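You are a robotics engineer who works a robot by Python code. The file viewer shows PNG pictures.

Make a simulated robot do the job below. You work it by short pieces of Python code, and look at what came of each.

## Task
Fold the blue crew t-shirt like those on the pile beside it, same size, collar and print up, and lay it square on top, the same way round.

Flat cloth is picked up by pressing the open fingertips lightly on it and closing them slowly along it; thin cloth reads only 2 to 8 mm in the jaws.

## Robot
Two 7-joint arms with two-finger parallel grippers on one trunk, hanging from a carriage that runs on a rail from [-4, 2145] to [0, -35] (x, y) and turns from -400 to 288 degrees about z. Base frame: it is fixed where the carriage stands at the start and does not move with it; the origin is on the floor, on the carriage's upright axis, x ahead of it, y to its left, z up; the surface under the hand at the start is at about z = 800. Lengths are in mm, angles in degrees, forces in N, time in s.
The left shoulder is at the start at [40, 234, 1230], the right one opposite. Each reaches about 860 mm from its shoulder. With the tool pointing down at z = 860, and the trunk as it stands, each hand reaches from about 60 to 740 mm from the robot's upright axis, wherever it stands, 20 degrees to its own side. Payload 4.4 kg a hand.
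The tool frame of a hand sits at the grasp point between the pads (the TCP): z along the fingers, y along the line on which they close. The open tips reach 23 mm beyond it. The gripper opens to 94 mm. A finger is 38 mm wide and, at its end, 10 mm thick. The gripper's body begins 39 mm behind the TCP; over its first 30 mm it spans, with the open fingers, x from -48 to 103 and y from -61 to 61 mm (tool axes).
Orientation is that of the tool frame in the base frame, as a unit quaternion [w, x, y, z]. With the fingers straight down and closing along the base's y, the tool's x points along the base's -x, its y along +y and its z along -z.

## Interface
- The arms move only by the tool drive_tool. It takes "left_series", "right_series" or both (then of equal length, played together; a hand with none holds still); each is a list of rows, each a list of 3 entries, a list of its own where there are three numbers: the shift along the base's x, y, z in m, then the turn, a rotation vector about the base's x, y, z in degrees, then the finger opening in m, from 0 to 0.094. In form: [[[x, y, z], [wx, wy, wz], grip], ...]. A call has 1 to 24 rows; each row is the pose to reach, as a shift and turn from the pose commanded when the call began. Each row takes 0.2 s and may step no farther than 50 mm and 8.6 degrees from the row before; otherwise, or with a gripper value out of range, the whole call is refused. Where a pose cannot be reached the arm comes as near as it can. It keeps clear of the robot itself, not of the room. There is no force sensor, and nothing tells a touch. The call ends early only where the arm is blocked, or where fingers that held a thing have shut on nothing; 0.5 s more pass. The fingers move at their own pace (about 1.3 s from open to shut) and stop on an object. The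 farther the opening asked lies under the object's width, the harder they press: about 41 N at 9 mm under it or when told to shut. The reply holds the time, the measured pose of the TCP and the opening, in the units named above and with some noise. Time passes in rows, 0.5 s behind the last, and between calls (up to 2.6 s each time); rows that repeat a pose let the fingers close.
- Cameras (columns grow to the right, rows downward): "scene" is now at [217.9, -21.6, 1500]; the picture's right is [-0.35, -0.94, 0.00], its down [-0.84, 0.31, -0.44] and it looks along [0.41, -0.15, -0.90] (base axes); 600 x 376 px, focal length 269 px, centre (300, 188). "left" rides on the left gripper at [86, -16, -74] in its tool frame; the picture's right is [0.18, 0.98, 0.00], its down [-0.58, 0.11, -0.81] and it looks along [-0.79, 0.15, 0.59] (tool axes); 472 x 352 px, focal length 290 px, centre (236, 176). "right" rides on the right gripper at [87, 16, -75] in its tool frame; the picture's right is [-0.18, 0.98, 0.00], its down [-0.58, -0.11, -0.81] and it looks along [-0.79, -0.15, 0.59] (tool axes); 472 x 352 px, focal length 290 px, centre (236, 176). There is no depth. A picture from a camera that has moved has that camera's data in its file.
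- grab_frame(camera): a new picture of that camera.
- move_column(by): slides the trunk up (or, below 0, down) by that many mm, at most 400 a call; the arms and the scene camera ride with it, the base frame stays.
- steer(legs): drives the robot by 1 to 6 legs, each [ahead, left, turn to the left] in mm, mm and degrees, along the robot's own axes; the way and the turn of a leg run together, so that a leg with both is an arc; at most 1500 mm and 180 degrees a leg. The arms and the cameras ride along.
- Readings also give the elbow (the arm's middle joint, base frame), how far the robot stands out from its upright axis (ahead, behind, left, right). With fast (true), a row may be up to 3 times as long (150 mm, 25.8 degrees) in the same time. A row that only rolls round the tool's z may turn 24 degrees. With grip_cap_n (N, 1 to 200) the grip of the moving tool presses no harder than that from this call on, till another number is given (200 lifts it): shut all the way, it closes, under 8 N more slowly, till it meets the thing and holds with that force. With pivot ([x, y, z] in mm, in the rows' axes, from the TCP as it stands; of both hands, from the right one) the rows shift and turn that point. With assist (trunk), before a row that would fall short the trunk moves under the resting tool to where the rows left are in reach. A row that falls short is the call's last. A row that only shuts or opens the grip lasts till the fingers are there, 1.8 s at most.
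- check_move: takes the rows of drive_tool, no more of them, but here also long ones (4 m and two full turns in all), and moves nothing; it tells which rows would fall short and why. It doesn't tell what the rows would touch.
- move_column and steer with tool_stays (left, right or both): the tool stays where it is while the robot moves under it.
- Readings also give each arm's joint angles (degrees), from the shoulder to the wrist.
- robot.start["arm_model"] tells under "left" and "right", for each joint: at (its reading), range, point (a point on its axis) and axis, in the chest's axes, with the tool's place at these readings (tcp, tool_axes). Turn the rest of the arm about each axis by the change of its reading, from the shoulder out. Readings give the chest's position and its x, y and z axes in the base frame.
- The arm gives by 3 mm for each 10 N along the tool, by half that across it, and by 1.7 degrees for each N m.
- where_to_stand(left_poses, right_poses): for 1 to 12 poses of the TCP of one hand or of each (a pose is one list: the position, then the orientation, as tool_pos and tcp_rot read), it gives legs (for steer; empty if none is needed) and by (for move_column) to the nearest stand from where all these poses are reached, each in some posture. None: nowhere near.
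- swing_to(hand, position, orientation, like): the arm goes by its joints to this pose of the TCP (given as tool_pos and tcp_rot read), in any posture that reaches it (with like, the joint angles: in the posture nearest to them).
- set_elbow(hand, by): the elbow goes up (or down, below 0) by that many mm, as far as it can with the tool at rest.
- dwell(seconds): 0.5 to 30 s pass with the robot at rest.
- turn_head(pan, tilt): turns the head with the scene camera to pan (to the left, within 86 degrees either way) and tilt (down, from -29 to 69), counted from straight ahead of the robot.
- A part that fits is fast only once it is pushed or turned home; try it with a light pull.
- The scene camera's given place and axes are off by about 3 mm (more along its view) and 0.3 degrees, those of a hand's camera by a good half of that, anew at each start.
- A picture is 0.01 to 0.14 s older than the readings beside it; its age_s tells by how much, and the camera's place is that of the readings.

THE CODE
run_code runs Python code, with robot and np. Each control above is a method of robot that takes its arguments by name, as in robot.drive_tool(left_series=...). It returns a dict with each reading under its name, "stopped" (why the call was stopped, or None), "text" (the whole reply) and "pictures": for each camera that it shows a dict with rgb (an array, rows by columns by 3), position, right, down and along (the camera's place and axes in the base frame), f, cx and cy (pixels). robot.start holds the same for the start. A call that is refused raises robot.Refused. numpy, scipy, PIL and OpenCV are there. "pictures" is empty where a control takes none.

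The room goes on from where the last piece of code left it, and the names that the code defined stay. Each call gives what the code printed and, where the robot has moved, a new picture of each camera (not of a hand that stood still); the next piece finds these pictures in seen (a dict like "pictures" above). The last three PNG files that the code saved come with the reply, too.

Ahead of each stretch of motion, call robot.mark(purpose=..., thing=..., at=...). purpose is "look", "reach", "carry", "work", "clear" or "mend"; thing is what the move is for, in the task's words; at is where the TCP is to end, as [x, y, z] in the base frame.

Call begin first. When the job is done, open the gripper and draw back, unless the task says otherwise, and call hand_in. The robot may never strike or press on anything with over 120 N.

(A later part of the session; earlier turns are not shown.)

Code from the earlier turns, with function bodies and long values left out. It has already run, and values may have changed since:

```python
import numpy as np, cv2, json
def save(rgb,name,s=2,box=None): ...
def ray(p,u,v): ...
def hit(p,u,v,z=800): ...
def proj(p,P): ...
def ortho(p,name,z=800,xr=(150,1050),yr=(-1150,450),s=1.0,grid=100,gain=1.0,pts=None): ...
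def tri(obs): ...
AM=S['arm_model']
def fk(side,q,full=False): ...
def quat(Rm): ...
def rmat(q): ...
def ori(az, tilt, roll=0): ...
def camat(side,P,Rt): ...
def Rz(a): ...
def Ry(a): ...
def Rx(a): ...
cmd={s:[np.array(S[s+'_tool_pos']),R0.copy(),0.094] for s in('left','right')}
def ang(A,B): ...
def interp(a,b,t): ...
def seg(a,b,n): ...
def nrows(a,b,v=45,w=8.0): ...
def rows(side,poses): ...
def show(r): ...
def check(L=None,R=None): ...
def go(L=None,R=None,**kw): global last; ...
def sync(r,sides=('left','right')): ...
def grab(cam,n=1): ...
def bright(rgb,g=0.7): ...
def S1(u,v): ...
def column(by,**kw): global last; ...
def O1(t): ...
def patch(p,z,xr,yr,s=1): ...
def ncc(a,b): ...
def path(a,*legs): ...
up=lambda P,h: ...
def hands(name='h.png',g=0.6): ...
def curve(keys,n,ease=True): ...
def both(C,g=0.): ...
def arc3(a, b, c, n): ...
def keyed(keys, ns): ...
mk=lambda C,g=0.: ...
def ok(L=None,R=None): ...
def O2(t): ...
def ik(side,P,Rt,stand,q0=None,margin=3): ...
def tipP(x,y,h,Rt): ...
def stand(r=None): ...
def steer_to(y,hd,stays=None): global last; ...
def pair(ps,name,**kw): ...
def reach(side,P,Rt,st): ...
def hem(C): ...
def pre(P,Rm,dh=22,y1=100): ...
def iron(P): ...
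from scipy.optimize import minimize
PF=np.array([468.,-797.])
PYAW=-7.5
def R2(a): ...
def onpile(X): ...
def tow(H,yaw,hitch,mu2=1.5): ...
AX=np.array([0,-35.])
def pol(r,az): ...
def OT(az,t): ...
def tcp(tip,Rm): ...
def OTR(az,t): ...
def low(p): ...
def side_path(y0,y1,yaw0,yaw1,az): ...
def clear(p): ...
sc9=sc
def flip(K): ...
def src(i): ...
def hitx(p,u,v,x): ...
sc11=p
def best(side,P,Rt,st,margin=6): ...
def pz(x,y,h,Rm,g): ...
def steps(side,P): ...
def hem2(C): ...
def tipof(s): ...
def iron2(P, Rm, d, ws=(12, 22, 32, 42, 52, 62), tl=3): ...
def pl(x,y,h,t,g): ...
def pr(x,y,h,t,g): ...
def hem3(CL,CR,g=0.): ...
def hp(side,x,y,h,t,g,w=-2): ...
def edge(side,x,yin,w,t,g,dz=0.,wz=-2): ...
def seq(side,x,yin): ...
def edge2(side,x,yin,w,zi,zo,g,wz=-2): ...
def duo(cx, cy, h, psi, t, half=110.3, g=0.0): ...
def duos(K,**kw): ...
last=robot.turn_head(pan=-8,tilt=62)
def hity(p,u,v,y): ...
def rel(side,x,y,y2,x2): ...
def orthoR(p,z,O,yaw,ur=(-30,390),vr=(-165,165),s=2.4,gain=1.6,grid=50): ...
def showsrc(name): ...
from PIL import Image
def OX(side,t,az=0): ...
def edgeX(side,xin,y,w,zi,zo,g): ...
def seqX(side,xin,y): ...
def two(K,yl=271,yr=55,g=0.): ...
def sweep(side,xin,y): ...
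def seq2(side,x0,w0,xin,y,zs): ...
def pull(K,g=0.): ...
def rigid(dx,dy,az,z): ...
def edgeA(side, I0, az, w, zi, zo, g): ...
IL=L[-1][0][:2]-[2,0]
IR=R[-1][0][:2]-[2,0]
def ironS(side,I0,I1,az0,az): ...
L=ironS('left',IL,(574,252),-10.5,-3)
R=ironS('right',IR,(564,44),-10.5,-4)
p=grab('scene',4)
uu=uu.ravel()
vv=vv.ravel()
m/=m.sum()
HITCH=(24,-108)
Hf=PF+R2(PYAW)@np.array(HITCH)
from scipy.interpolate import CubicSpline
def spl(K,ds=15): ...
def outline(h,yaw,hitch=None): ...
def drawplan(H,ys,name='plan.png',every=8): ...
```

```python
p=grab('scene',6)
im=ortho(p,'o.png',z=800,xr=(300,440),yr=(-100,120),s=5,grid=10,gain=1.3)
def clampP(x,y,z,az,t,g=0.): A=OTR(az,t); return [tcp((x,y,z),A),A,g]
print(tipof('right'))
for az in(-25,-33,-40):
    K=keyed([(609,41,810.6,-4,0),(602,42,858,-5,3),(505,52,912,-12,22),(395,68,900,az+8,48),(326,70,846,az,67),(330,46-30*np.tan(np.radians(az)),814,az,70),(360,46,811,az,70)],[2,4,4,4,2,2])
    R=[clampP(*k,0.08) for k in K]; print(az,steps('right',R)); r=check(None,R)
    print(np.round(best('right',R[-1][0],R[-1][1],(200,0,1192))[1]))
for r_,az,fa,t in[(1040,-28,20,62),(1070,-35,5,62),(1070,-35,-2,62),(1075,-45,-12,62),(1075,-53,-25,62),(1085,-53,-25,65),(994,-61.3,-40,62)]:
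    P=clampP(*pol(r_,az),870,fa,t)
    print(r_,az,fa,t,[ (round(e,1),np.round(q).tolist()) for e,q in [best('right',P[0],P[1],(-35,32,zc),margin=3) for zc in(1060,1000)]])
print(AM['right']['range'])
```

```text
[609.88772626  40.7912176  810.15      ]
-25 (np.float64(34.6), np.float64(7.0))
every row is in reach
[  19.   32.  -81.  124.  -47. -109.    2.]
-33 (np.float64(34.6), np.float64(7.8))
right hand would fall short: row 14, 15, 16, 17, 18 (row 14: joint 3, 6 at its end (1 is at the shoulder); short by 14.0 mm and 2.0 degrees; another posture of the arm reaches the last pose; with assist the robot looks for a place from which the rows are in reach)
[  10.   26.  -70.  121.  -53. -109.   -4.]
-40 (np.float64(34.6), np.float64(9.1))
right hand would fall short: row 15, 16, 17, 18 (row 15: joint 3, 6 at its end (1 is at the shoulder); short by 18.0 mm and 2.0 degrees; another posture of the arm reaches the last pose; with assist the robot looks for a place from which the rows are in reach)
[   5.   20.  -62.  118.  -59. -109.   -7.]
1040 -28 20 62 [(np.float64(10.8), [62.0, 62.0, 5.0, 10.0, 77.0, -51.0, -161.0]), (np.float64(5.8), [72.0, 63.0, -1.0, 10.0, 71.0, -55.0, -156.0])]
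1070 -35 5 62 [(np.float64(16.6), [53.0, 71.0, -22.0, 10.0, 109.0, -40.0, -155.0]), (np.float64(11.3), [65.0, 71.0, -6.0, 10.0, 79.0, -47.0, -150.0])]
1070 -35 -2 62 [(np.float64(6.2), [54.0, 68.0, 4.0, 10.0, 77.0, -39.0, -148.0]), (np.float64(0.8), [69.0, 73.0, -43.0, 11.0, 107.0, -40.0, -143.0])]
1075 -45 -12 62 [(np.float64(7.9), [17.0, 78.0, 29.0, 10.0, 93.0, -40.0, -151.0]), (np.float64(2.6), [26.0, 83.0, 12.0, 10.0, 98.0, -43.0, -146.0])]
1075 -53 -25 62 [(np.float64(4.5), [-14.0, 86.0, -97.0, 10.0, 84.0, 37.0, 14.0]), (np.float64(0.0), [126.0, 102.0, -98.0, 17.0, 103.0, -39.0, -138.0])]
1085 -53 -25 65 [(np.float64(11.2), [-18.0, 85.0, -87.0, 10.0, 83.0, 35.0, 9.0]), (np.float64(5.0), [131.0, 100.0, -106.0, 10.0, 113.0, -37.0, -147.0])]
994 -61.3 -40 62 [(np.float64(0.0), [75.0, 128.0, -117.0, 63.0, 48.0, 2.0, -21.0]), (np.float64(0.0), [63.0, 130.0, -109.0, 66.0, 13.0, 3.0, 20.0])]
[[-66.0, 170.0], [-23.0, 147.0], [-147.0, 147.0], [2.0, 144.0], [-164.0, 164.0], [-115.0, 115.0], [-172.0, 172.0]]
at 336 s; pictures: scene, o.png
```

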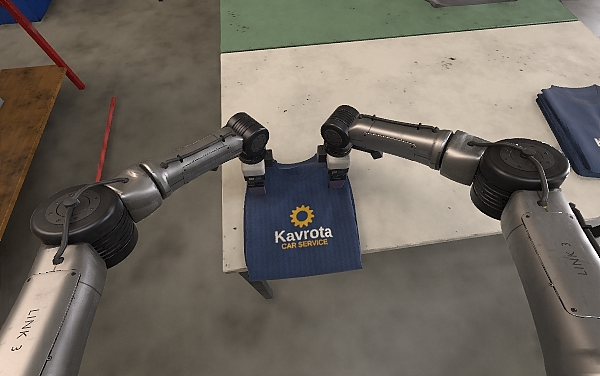

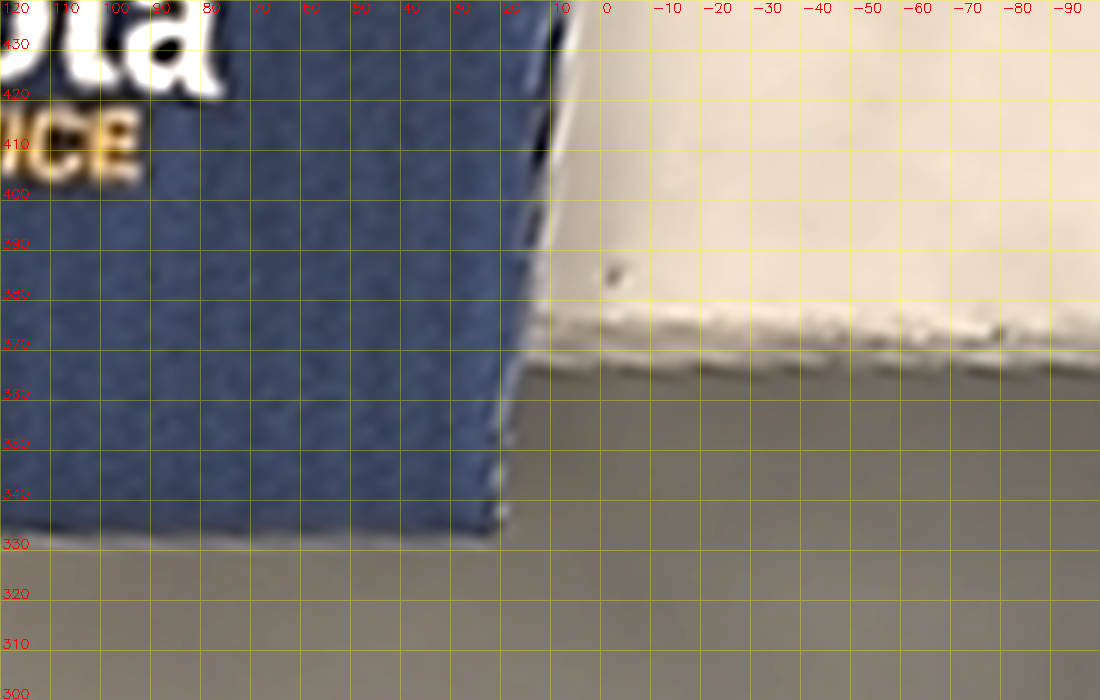

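```python
def rmax(az,fa,t,z,st):
    lo,hi=950,1130
    q=None
    for _ in range(8):
        mid=(lo+hi)/2; P=clampP(*pol(mid,az),z,fa,t)
        e=min(ik('right',P[0],P[1],st,q0,3)[0] for q0 in([70,75,-60,20,-60,40,20],[80,90,-90,25,100,-40,-140]))
        if e<0.8: lo=mid
        else: hi=mid
    return round(lo)
for zc in(1040,980,940):
    for t,z in((62,868),(70,880)):
        print(zc,t,[rmax(-45,-45+m_,t,z,(-35,32,zc)) for m_ in(0,20,30,40,50,60)])
print('heading',[(h,rmax(-45,-15,62,868,(-35,h,980))) for h in(10,20,32,40,50)])
print('heading az-30',[(h,rmax(-30,15,62,868,(-35,h,980))) for h in(10,20,32,40,50)])
print('heading az-56',[(h,rmax(-56,-28,62,868,(-35,h,980))) for h in(10,20,32,40,50)])
print([ (np.round(p,0).tolist()) for p in AM['right']['point']], AM['right']['tcp'])
```

```text
1040 62 [1099, 1088, 1074, 1051, 1032, 1006]
1040 70 [1108, 1096, 1081, 1060, 1036, 1008]
980 62 [1103, 1093, 1079, 1060, 1036, 1010]
980 70 [1113, 1102, 1086, 1066, 1041, 1013]
940 62 [1104, 1093, 1079, 1060, 1037, 1010]
940 70 [1115, 1103, 1088, 1067, 1042, 1015]
heading [(10, 1059), (20, 1074), (32, 1079), (40, 1074), (50, 1060)]
heading az-30 [(10, 999), (20, 1024), (32, 1043), (40, 1048), (50, 1047)]
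heading az-56 [(10, 1077), (20, 1082), (32, 1074), (40, 1062), (50, 1038)]
[[40.0, -161.0, 0.0], [40.0, -234.0, 0.0], [94.0, -332.0, -17.0], [247.0, -544.0, -54.0], [327.0, -471.0, -45.0], [440.0, -282.0, -19.0], [440.0, -282.0, -74.0]] [440.6, -282.3, -180.8]
at 336 s; pictures: none, as the robot has not moved
```

```python
def RM(m_): return np.interp(np.abs(m_),[0,20,30,40,50,60,75,90],[1101,1091,1077,1056,1034,1008,965,915])
DELTA=-25+2.5
def evalpath(K,mu2=2,tw=22,yaw0=-2.5):
    H=spl(K,20); ys,offs=tow(H,yaw0,HITCH,mu2)
    r=np.linalg.norm(H-AX,axis=1); az=np.degrees(np.arctan2(H[:,1]+35,H[:,0]))
    m_=np.maximum(ys+DELTA-tw-az,0); slack=RM(m_)-r
    return H,ys,offs,slack,r,az
cands={
'A':[(360,46),(400,-25),(470,-115),(570,-205),(700,-295),(815,-385),pol(1000,-28),pol(1045,-35),pol(1066,-43),pol(1074,-50),pol(1060,-55.5),pol(1030,-58.8),Hf],
'B':[(360,46),(400,-25),(470,-110),(575,-190),(710,-260),(845,-335),pol(1005,-24),pol(1050,-32),pol(1070,-41),pol(1074,-49),pol(1058,-55),pol(1028,-58.7),Hf],
'C':[(360,46),(400,-25),(470,-108),(578,-180),(720,-235),(865,-290),pol(1005,-20),pol(1052,-29),pol(1070,-39),pol(1072,-48),pol(1055,-54.5),pol(1026,-58.6),Hf]}
for k,K in cands.items():
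    out=[]
    for mu2 in(1,2,3):
        H,ys,offs,slack,r,az=evalpath(K,mu2); out.append(round(float(ys[-1]-PYAW),1))
    print(k,out,'len',len(H)*20,'ymax',ys.max().round(),'minslack',slack.min().round(),'at az',az[slack.argmin()].round(),'far',round(max(outline(h,y)[:,0].max() for h,y in zip(H,ys))))
    print('  offs',np.round(offs[::3]).astype(int).tolist()); print('  yaw',np.round(ys[::3]).astype(int).tolist()); print('  slack',np.round(slack[::3]).astype(int).tolist())
    if k=='B': drawplan(H,ys,every=6)
```

```text
A [1.4, -1.9, -3.9] len 1440 ymax 95.0 minslack -36.0 at az -31.0 far 1020
  offs [80, 70, 64, 57, 50, 43, 36, 29, 22, 15, 6, -3, -14, -29, -37, -37, -33, -30, -26, -24, -24, -27, -34, -38]
  yaw [-2, 10, 22, 35, 47, 58, 68, 77, 85, 91, 94, 95, 93, 88, 79, 69, 60, 51, 43, 35, 27, 17, 7, -4]
  slack [732, 711, 679, 637, 581, 512, 431, 349, 269, 191, 120, 58, 6, -27, -36, -32, -26, -21, -17, -12, -2, 13, 40, 76]
B [-0.1, -3.0, -4.9] len 1500 ymax 101.0 minslack -43.0 at az -27.0 far 1051
  offs [79, 70, 65, 60, 54, 48, 41, 34, 28, 19, 7, -5, -18, -34, -40, -38, -33, -29, -27, -25, -23, -23, -25, -30, -34]
  yaw [-2, 10, 22, 35, 47, 59, 70, 80, 89, 96, 100, 101, 98, 92, 82, 72, 62, 53, 45, 38, 31, 23, 14, 5, -6]
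  slack [732, 711, 678, 635, 577, 507, 423, 339, 255, 174, 100, 37, -11, -39, -42, -34, -27, -22, -17, -12, -4, 6, 22, 45, 78]
C [-0.5, -2.9, -4.7] len 1560 ymax 106.0 minslack -52.0 at az -22.0 far 1075
  offs [79, 71, 66, 62, 58, 53, 46, 39, 33, 23, 10, -4, -19, -38, -43, -40, -34, -30, -27, -25, -23, -22, -22, -23, -27, -32]
  yaw [-2, 10, 22, 35, 47, 59, 71, 82, 91, 99, 105, 106, 104, 97, 86, 75, 65, 56, 49, 41, 34, 27, 20, 12, 3, -6]
  slack [732, 711, 678, 634, 575, 505, 420, 335, 248, 165, 89, 23, -27, -51, -49, -37, -27, -20, -15, -10, -4, 4, 14, 30, 49, 79]
at 336 s; pictures: plan.png
```

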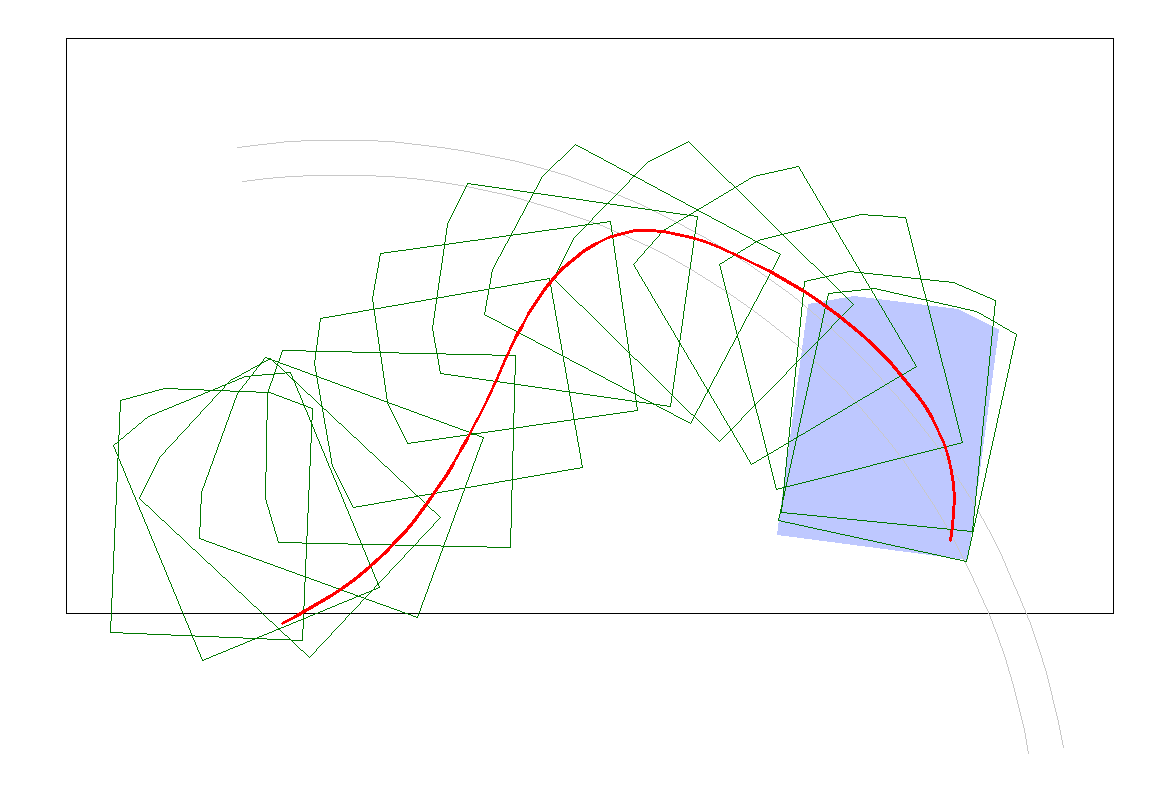

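```python
AZC,TC=-27,67
K=keyed([(609.9,40.8,810.2,-4,0),(604,42,858,-5,3),(505,52,912,-11,22),(395,66,902,-19,47),(322,66,850,AZC,TC-3),(322,62,818,AZC,TC)],[2,4,4,4,2])
R=[clampP(*k,g) for k,g in zip(K,[0.092,0.088]+[0.08]*14)]
tl=tipof('left')
KL=keyed([(tl[0],tl[1],tl[2],-3,0),(612,252,858,-3,0),(540,300,950,0,0),(400,400,1025,0,0)],[2,5,9])
L=[[tcp(k[:3],OT(k[3],k[4])),OT(k[3],k[4]),g] for k,g in zip(KL,[0.092,0.088]+[0.07]*14)]
print(steps('left',L),steps('right',R)); 
check(L+[L[-1]]*2,R+[clampP(342,51,812,AZC,TC,0.08),clampP(363,41,810,AZC,TC,0.08)])
```

```text
(np.float64(27.7), np.float64(0.9)) (np.float64(35.4), np.float64(7.0))
every row is in reach
at 336 s; pictures: scene
```

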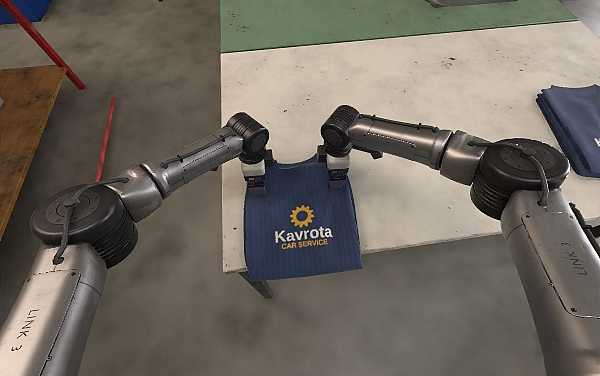

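```python
robot.mark(purpose='reach',thing='blue crew t-shirt',at=[float(v) for v in clampP(363,41,810,AZC,TC)[0]])
go(L,R); b=grab('right',6); save(bright(b['rgb'],0.55),'z.png',3); p=grab('scene',6); sc14=p
A=orthoR(p,815,(333,157),-2.5,ur=(-30,400),vr=(-180,180),s=2.0,gain=1.5); B=orthoR(sc11,828,PF,PYAW,ur=(-30,400),vr=(-180,180),s=2.0,gain=1.5)
Image.fromarray(np.hstack([A,B])).save('cmp.png')
```

```text
left [399.6, 400.8, 1048.6] err [-0.4  0.8  0.6] rot err 0.2 grip 69.6 q [92.5, 52.5, -89.4, 129.1, 92.6, -91.0, -12.9] elb [295.0, 711.0, 1203.0]
right [302.5, 71.9, 827.0] err [-0.6  0.3  0. ] rot err 0.3 grip 79.8 q [-5.7, 21.1, -59.0, 126.9, -61.5, -95.4, -14.9] elb [18.0, -145.0, 833.0]
t 342.2 stopped None base [2.5, 197.0, -0.0] chest [-0.5, 199.7, 1191.8]
at 342 s; pictures: scene, right, left, z.png, cmp.png
```

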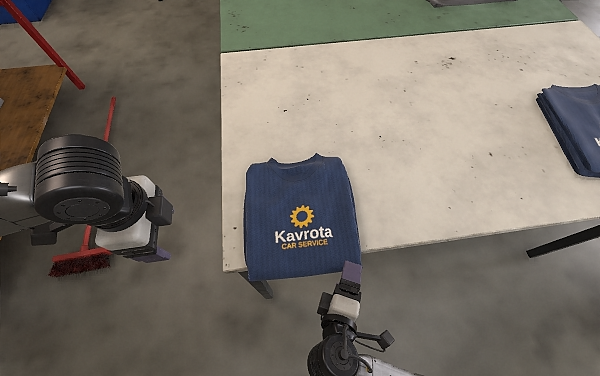

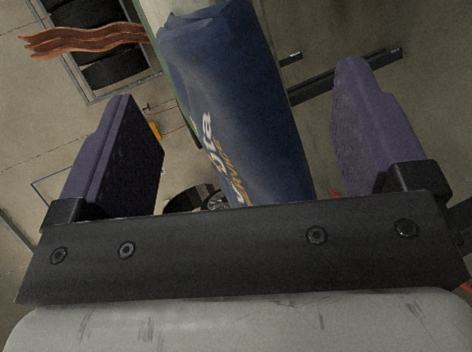

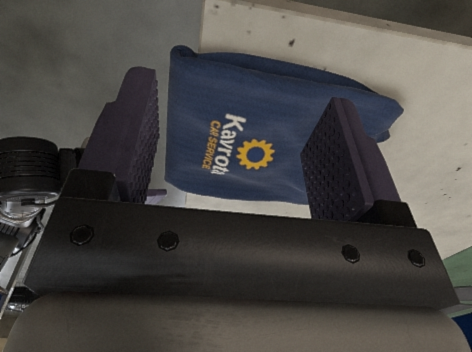

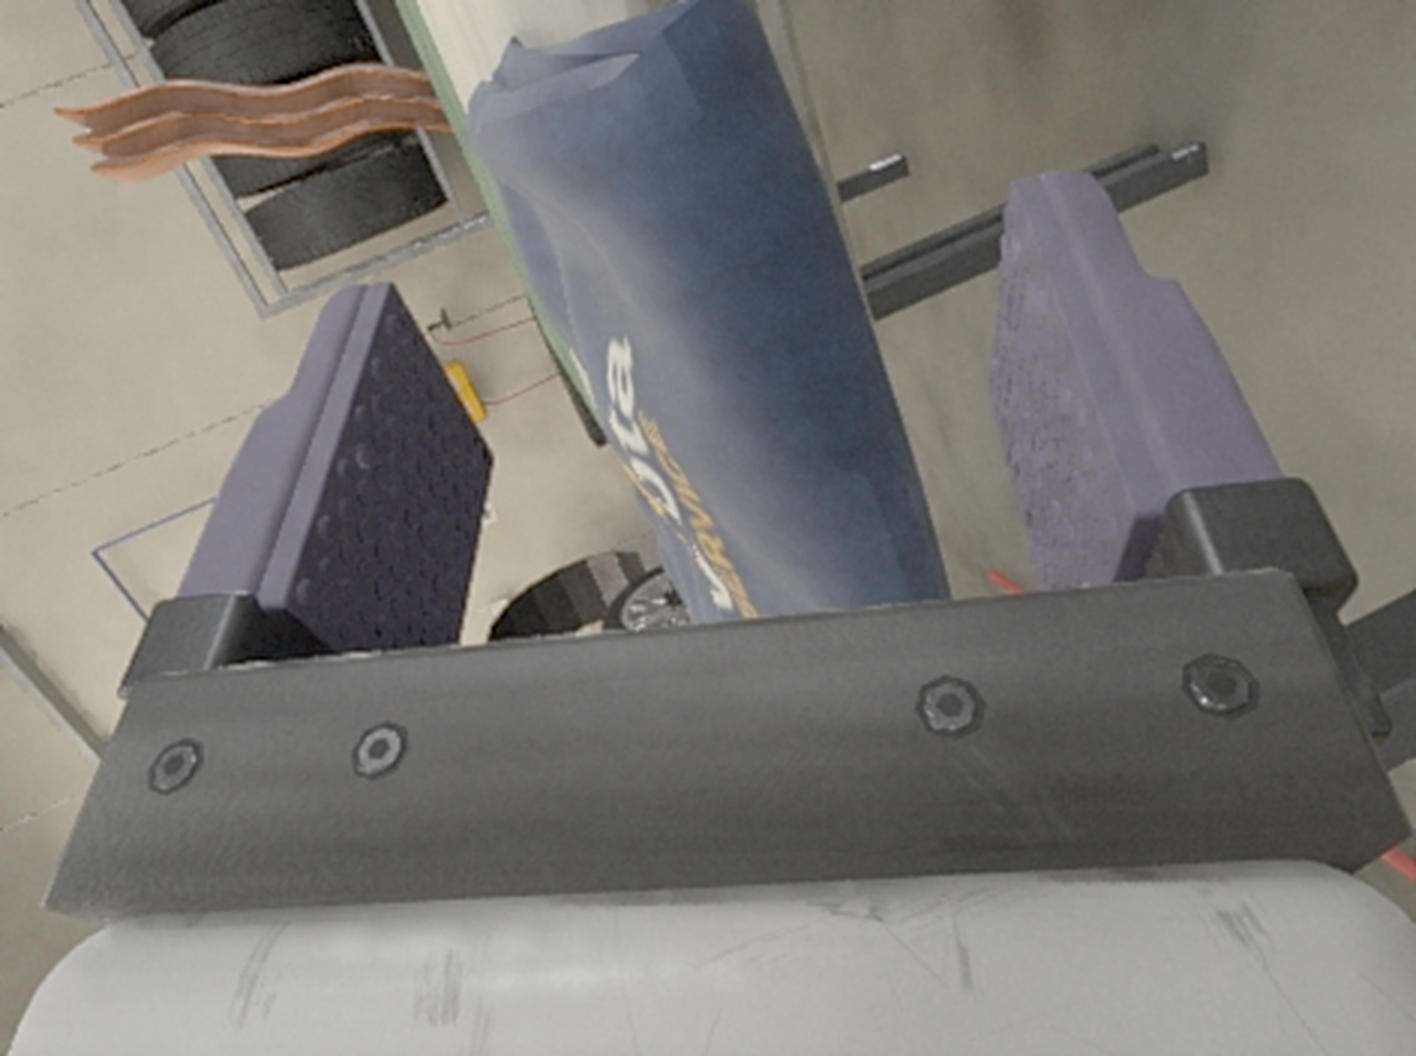

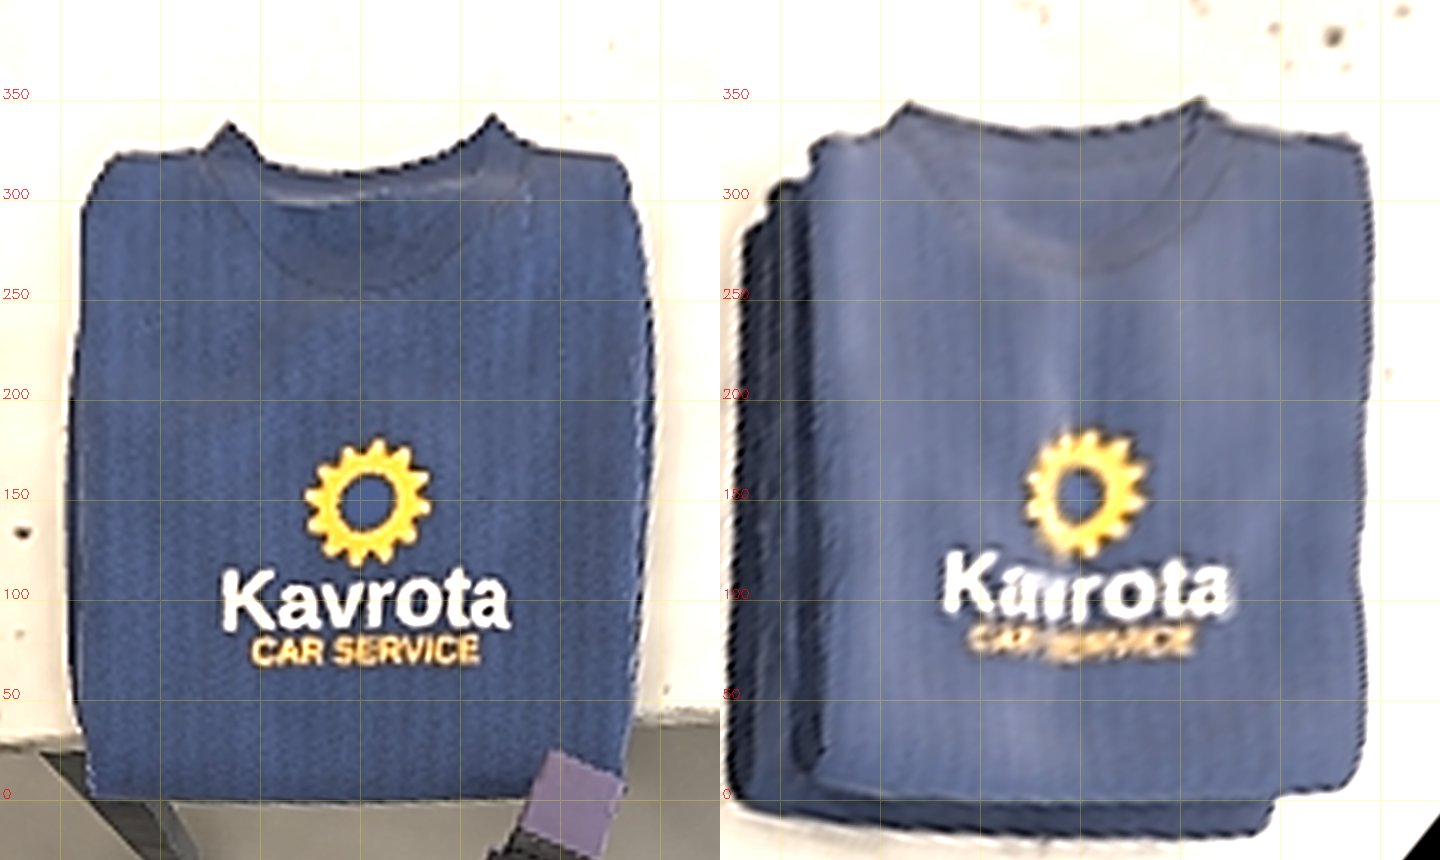

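```python
R=[clampP(342,51,814,AZC,TC,0.072),clampP(361,41,812,AZC,TC,0.06),clampP(363,40,811,AZC,TC,0.045),clampP(363,40,810.5,AZC,TC,0.03),clampP(363,40,810,AZC,TC,0.016),clampP(363,40,810,AZC,TC,0.),clampP(363,40,810,AZC,TC,0.)]
print(steps('right',R)); ok(None,R)
go(None,R); b=grab('right',6); save(bright(b['rgb'],0.55),'z.png',3); p=grab('scene',6); ortho(p,'o.png',z=812,xr=(280,720),yr=(-80,380),s=2.2,grid=50,gain=1.6);
```

```text
(np.float64(23.2), np.float64(0.0))
every row is in reach
left [399.9, 400.6, 1048.4] err [-0.1  0.6  0.4] rot err 0.2 grip 69.6 q [92.5, 52.4, -89.4, 129.0, 92.6, -91.0, -12.9] elb [295.0, 710.0, 1203.0]
right [343.8, 50.0, 819.8] err [-0.3  0.4  0.8] rot err 0.2 grip 9.0 q [-2.6, 22.7, -54.2, 124.1, -55.7, -91.9, -14.1] elb [39.0, -156.0, 836.0]
t 345.7 stopped None base [2.5, 197.0, -0.0] chest [-0.5, 199.7, 1191.9]
at 346 s; pictures: scene, right, z.png, o.png
```

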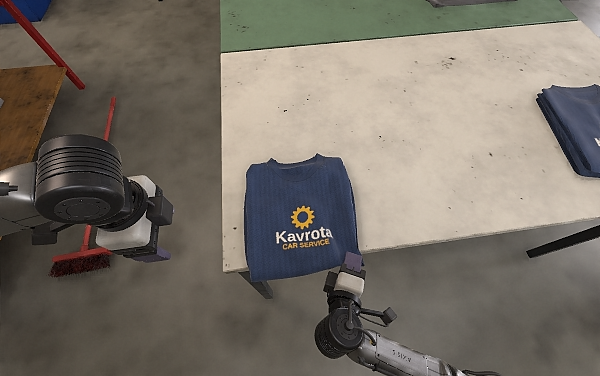

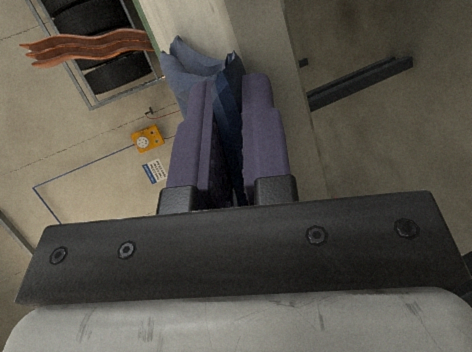

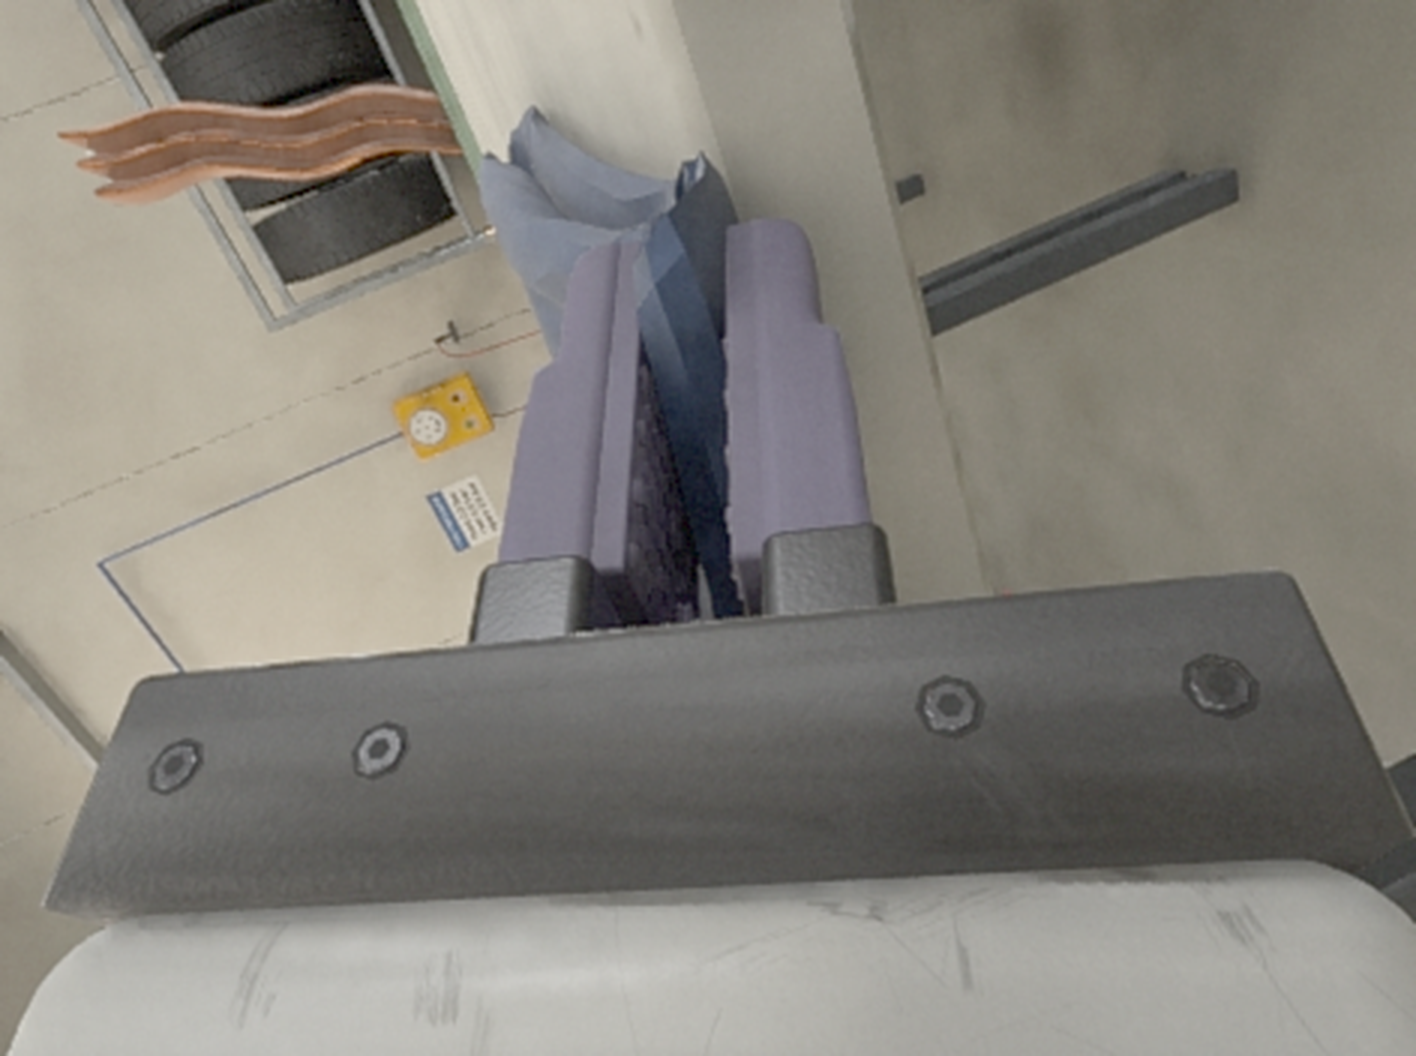

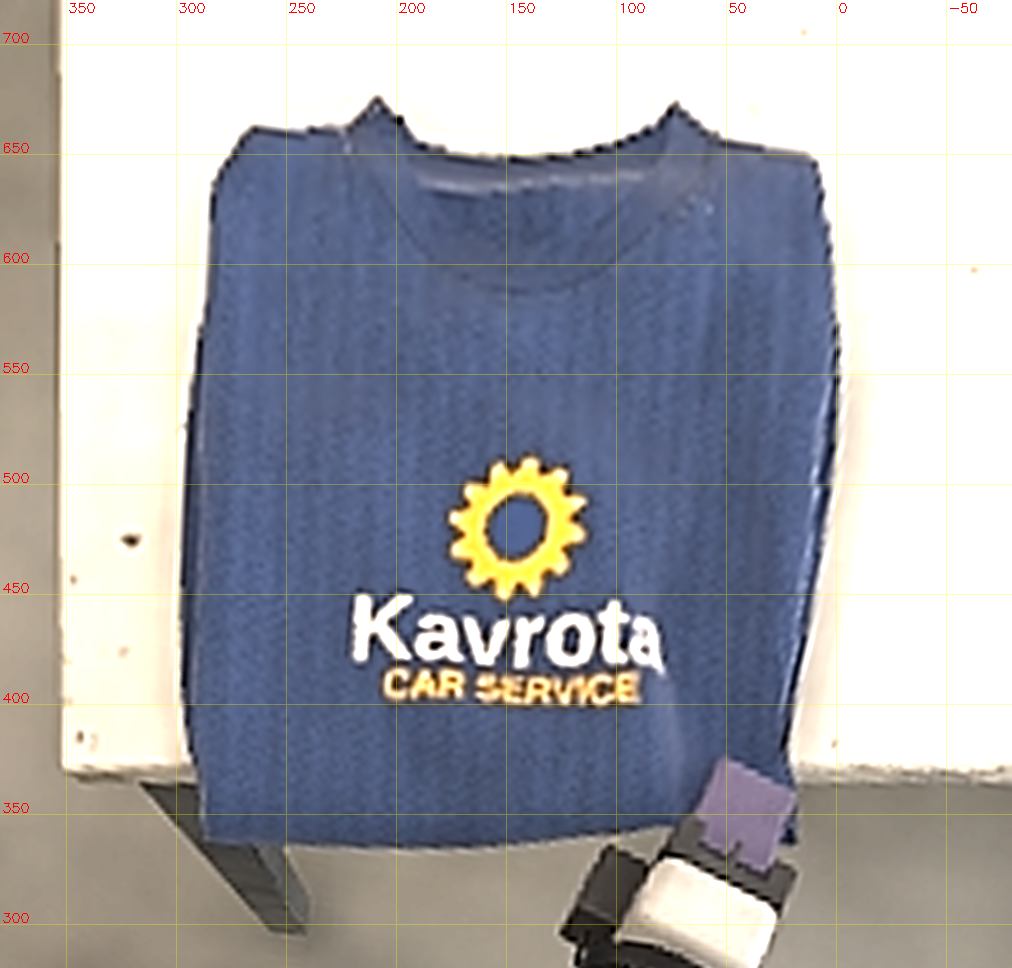

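```python
def samp(p,XY,z):
    P=np.concatenate([XY,np.full(XY.shape[:-1]+(1,),z)],-1); uv=proj(p,P).astype(np.float32)
    return cv2.remap(np.ascontiguousarray(p['rgb']).astype(np.float32),uv[...,0]-0.5,uv[...,1]-0.5,cv2.INTER_LINEAR)
GU,GV=np.meshgrid(np.arange(-92,42,2.),np.arange(-84,85,2.),indexing='ij'); GUV=np.stack([GU,GV],-1)
def feat(I):
    f=cv2.GaussianBlur(I[...,0],(0,0),1.3); f=f-f.mean(); return f/ (np.linalg.norm(f)+1e-6)
G0=hit(sc14,*proj(sc14,np.r_[np.array([333,157])+R2(-2.5)@np.array([149,-3.5]),815.]),826)[:2]; print(G0)
TPL=feat(samp(sc14,G0+GUV@R2(-2.5).T,826))
def findprint(p,g,yaw,z,rng=30):
    sc_=lambda x:-(feat(samp(p,x[:2]+GUV@R2(x[2]).T,z))*TPL).sum()
    c=[(sc_(np.array([g[0]+dx,g[1]+dy,yaw+da])),g[0]+dx,g[1]+dy,yaw+da) for dx in np.arange(-rng,rng+1,7.5) for dy in np.arange(-rng,rng+1,7.5) for da in(-16,-8,0,8,16)]
    b=min(c); x0=np.array(b[1:]); r=minimize(sc_,x0,method='Nelder-Mead',options=dict(initial_simplex=np.vstack([x0,x0+np.eye(3)*3]),xatol=0.2,fatol=1e-4))
    return np.round(r.x,1),round(-r.fun,2)
print('pile',findprint(sc11,(619,-812),-7.5,829),findprint(sc9,(619,-812),-7.5,829))
HITCH=(26,-114); Hf=PF+R2(PYAW)@np.array(HITCH)
K=[(363,40),(402,-30),(470,-115),(572,-200),(705,-280),(830,-362),pol(995,-26.5),pol(1040,-34),pol(1064,-42),pol(1075,-50),pol(1061,-55.5),pol(1031,-58.9),Hf]
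H=spl(K,16); ys,offs=tow(H,-2.5,HITCH,2); print(len(H),ys[-1]-PYAW)
n=13
zz=np.interp(np.arange(n+1),[0,1,2,7,13],[810,816,820,831,831]); tt=np.interp(np.arange(n+1),[0,1,7],[67,66,60])
R=[clampP(*H[i],zz[i],ys[i]-24.5,tt[i]) for i in range(1,n+1)]
print(np.round(H[n]),ys[n],steps('right',R)); ok(None,R)
robot.mark(purpose='carry',thing='blue crew t-shirt',at=[float(v) for v in clampP(*Hf,848,-32,60)[0]])
go(None,R)
def look(h,yaw,z=826,name='o.png',W=330):
    p=grab('scene',5); g=np.array(h)+R2(yaw)@(np.array([150,0])-HITCH); x,s=findprint(p,g,yaw,z); d=x[:2]-h
    print('print',x,s,'model',np.round(g),round(yaw,1),'hitch-gear',round(np.linalg.norm(d)),'yaw by line',round(np.degrees(np.arctan2(d[1],d[0]))-np.degrees(np.arctan2(114,124)),1))
    ortho(p,name,z=z-12,xr=(x[0]-W,x[0]+W),yr=(x[1]-W-30,x[1]+W+30),s=1.5,grid=50,gain=1.5); return p,x
p,x=look(H[n],ys[n])
```

```text
[477.32909181 147.69432273]
pile (array([ 619.4, -817.3,   -7.9]), np.float64(0.91)) (array([ 618.9, -817.4,   -7.8]), np.float64(0.91))
90 -2.461685511884589
[ 484. -129.] 40.24634014688005 (np.float64(18.1), np.float64(3.5))
every row is in reach
left [399.6, 400.6, 1048.3] err [-0.4  0.6  0.3] rot err 0.2 grip 69.6 q [92.4, 52.4, -89.5, 129.0, 92.6, -91.0, -12.9] elb [295.0, 710.0, 1203.0]
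right [463.5, -133.9, 841.8] err [-1.3  0.3 -0.7] rot err 0.3 grip 8.5 q [11.0, 66.3, -45.6, 117.4, -3.8, -30.0, -22.1] elb [90.0, -369.0, 1029.0]
t 349.7 stopped None base [2.5, 197.0, -0.0] chest [-0.7, 199.8, 1192.3]
print [486.5  26.3  44.8] 0.95 model [505.  38.] 40.2 hitch-gear 155 yaw by line 46.5
Traceback (most recent call last):
  File "code149", line 28, in <module>
    p,x=look(H[n],ys[n])
        ~~~~^^^^^^^^^^^^
  File "code149", line 27, in look
    ortho(p,name,z=z-12,xr=(x[0]-W,x[0]+W),yr=(x[1]-W-30,x[1]+W+30),s=1.5,grid=50,gain=1.5); return p,x
    ~~~~~^^^^^^^^^^^^^^^^^^^^^^^^^^^^^^^^^^^^^^^^^^^^^^^^^^^^^^^^^^^^^^^^^^^^^^^^^^^^^^^^^^
  File "code2", line 23, in ortho
    for x in range(int(np.ceil(xr[0]/grid)*grid),xr[1]+1,grid):
             ~~~~~^^^^^^^^^^^^^^^^^^^^^^^^^^^^^^^^^^^^^^^^^^^^
TypeError: 'numpy.float64' object cannot be interpreted as an integer
at 350 s; pictures: scene, right
```

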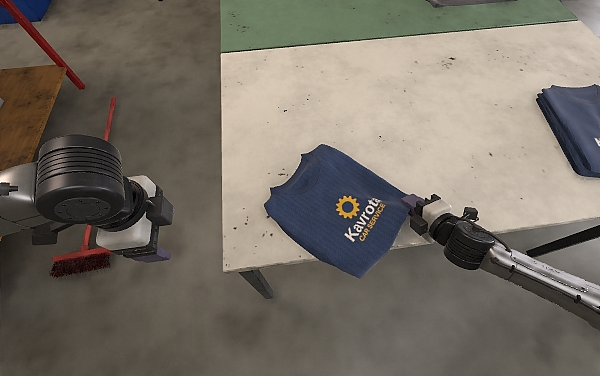

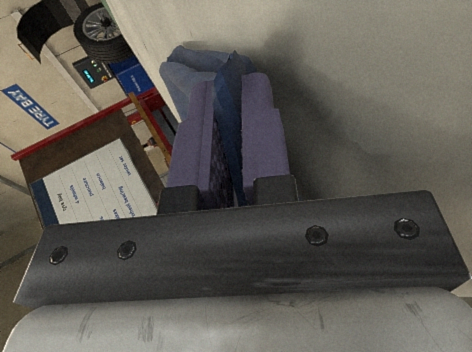

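```python
def look(h,yaw,z=826,name='o.png',W=330,zo=None):
    p=grab('scene',5); g=np.array(h)+R2(yaw)@(np.array([150,0])-HITCH); x,s=findprint(p,g,yaw,z); d=x[:2]-h
    print('print',x,s,'model',np.round(g),round(yaw,1),'hitch-gear',round(np.linalg.norm(d)),'yaw by line',round(np.degrees(np.arctan2(d[1],d[0]))-np.degrees(np.arctan2(114,124)),1))
    a,b=int(x[0]),int(x[1]); ortho(p,name,z=zo or z-12,xr=(a-W,a+W),yr=(b-W-30,b+W+30),s=1.5,grid=50,gain=1.5); return p,x
p,x=look(H[n],ys[n]); print(np.hypot(*(G0-[363,40])),np.degrees(np.arctan2(*(G0-[363,40])[::-1]))+2.5)
```

```text
print [486.4  26.4  44.8] 0.95 model [505.  38.] 40.2 hitch-gear 155 yaw by line 46.5
157.0643447176819 45.788328413700214
at 350 s; pictures: o.png
```

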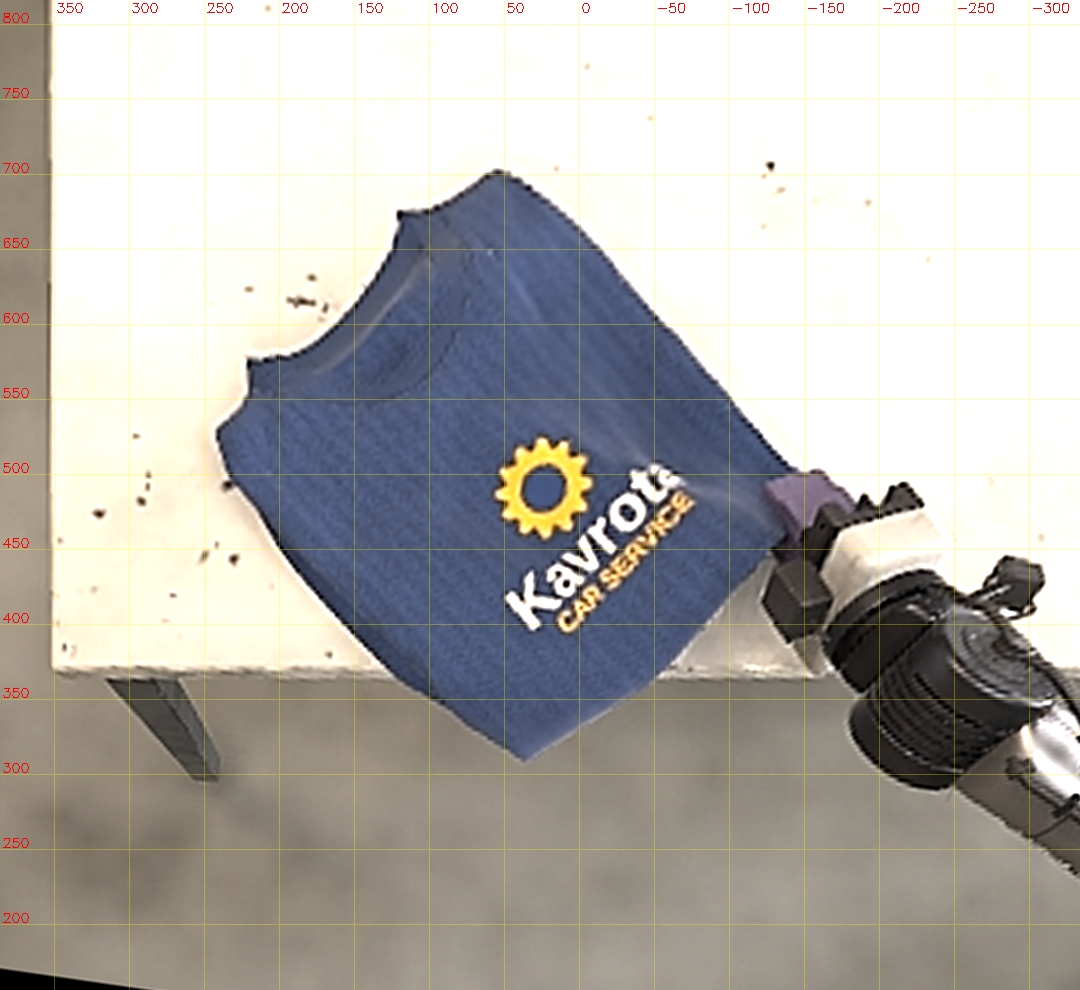

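```python
for h in[(26,-114),(36,-116),(42,-118)]:
    print(h,tow(H[:n+1],-2.5,h,2)[0][-1])
HITCH=(40,-116)
def shoulder(st): return np.r_[np.array([0,st[0]])+R2(st[1])@np.array([40,-234.]),st[2]]
def slackf(tip,fa,t,st):
    w=np.array(tip,float)-185*OTR(fa,t)[:,2]; return 700-np.linalg.norm(w-shoulder(st))
def famax(tip,t,st,want,sl=12):
    az=np.degrees(np.arctan2(tip[1]+35,tip[0])); fa=want
    while slackf(tip,fa,t,st)<sl and fa>az: fa-=1
    return fa
Hf=np.array([499.,-919.])
def ride(h,om,y0=200,n=8): return np.array([np.array([0,y0+(-35-y0)*k/n])+R2(om*k/n)@(np.array(h)-[0,y0]) for k in range(n+1)])
Hr=ride(H[n],22); yr,orr=tow(Hr,44.8,HITCH); print(np.round(Hr[-1]),yr[-1],orr.round())
def report(K,yaw0,st,tag='',show_=False):
    Hh=spl(K,20); errs=[]
    for mu2 in(1,3,2):
        yy,oo=tow(Hh,yaw0,HITCH,mu2); errs.append(round(float(yy[-1]+7.8),1))
    tw=np.array([y-24.5-famax((*h,868),62,st,y-24.5) for h,y in zip(Hh,yy)])
    print(tag,'err(1,3,2)',errs,'len',len(Hh)*20,'max twist',tw.max()); print('  offs',np.round(oo[::3]).astype(int).tolist(),round(oo[-1])); print('  yaw',np.round(yy[::3]).astype(int).tolist()); print('  twist',np.round(tw[::3]).astype(int).tolist())
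    if show_: drawplan(Hh,yy,every=6)
    return Hh,yy
s0=tuple(Hr[-1])
for hd in(22,32):
    st=(-35,hd,1010)
    report([s0,(690,-250),(800,-360),pol(975,-27),pol(1022,-34),pol(1052,-42),pol(1072,-50),pol(1066,-55),pol(1042,-58.4),Hf],yr[-1],st,f'a{hd}',hd==22)
    report([s0,(690,-240),(810,-335),pol(975,-24),pol(1022,-31),pol(1052,-39),pol(1068,-48),pol(1062,-54.5),pol(1040,-58.2),Hf],yr[-1],st,f'b{hd}')
```

```text
(26, -114) 40.24634014688005
(36, -116) 40.62087112799127
(42, -118) 40.73496841343643
[ 572. -159.] 64.1031039179077 [69. 67. 65. 63. 61. 60. 58. 56.]
a22 err(1,3,2) [1.2, -4.1, -2.1] len 1100 max twist 31.0
  offs [34, 25, 17, 10, 5, 1, -5, -19, -33, -35, -31, -27, -24, -22, -22, -24, -29, -37] -39
  yaw [64, 73, 79, 84, 86, 87, 87, 84, 77, 68, 58, 50, 42, 35, 28, 21, 12, 1, -10]
  twist [0, 0, 0, 0, 0, 0, 8, 23, 30, 30, 29, 28, 28, 29, 30, 26, 16, 0, 0]
b22 err(1,3,2) [0.6, -4.1, -2.3] len 1140 max twist 38.0
  offs [37, 28, 20, 13, 9, 6, -3, -24, -38, -37, -31, -28, -26, -25, -23, -22, -24, -28, -35] -34
  yaw [64, 73, 80, 86, 89, 91, 92, 90, 81, 71, 61, 52, 45, 37, 30, 23, 15, 7, -3]
  twist [0, 0, 0, 0, 0, 0, 16, 33, 38, 35, 33, 32, 31, 30, 27, 24, 18, 6, 0]
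a32 err(1,3,2) [1.2, -4.1, -2.1] len 1100 max twist 29.0
  offs [34, 25, 17, 10, 5, 1, -5, -19, -33, -35, -31, -27, -24, -22, -22, -24, -29, -37] -39
  yaw [64, 73, 79, 84, 86, 87, 87, 84, 77, 68, 58, 50, 42, 35, 28, 21, 12, 1, -10]
  twist [0, 0, 0, 0, 0, 0, 2, 17, 24, 25, 24, 24, 25, 27, 29, 28, 20, 4, 0]
b32 err(1,3,2) [0.6, -4.1, -2.3] len 1140 max twist 30.0
  offs [37, 28, 20, 13, 9, 6, -3, -24, -38, -37, -31, -28, -26, -25, -23, -22, -24, -28, -35] -34
  yaw [64, 73, 80, 86, 89, 91, 92, 90, 81, 71, 61, 52, 45, 37, 30, 23, 15, 7, -3]
  twist [0, 0, 0, 0, 0, 0, 9, 25, 30, 28, 26, 26, 26, 26, 25, 24, 20, 10, 0]
at 350 s; pictures: plan.png
```

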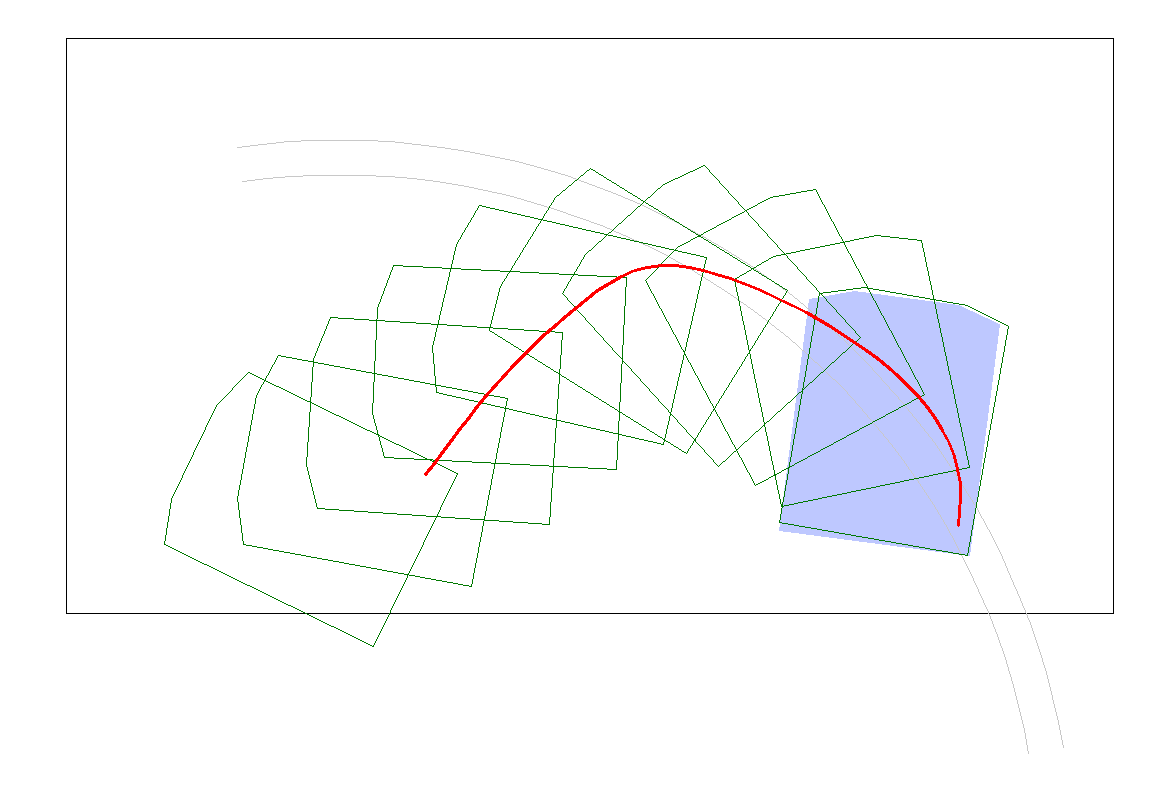

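```python
r=steer_to(-35,22)
last=robot.turn_head(pan=-52,tilt=55)
h=tipof('right'); print(h, np.degrees(np.arctan2(cmd['right'][1][1,2],cmd['right'][1][0,2])), last['right_grip_width'])
p,x=look(h[:2],64)
```

```text
left [293.9, 305.6, 1048.4] err [-0.6  0.5  0.4] rot err 0.1 grip 69.6 q [92.4, 52.4, -89.5, 129.0, 92.6, -91.0, -12.9] elb [79.0, 552.0, 1203.0]
right [556.6, -164.1, 842.1] err [-0.9  0.3 -0.4] rot err 0.1 grip 8.3 q [11.4, 66.4, -45.9, 117.3, -3.4, -29.6, -22.4] elb [301.0, -524.0, 1030.0]
t 352.5 stopped None base [0.3, -34.0, 22.0] chest [0.0, -32.4, 1192.3]
stand [   0.   -32.4   22.  1192.3]
[ 572.24919351 -151.78154514  830.59528738] 38.20848688934978 8.3
print [521.5  -6.2  64.5] 0.93 model [516.  -2.] 64 hitch-gear 154 yaw by line 66.6
at 354 s; pictures: scene, right, left, o.png
```

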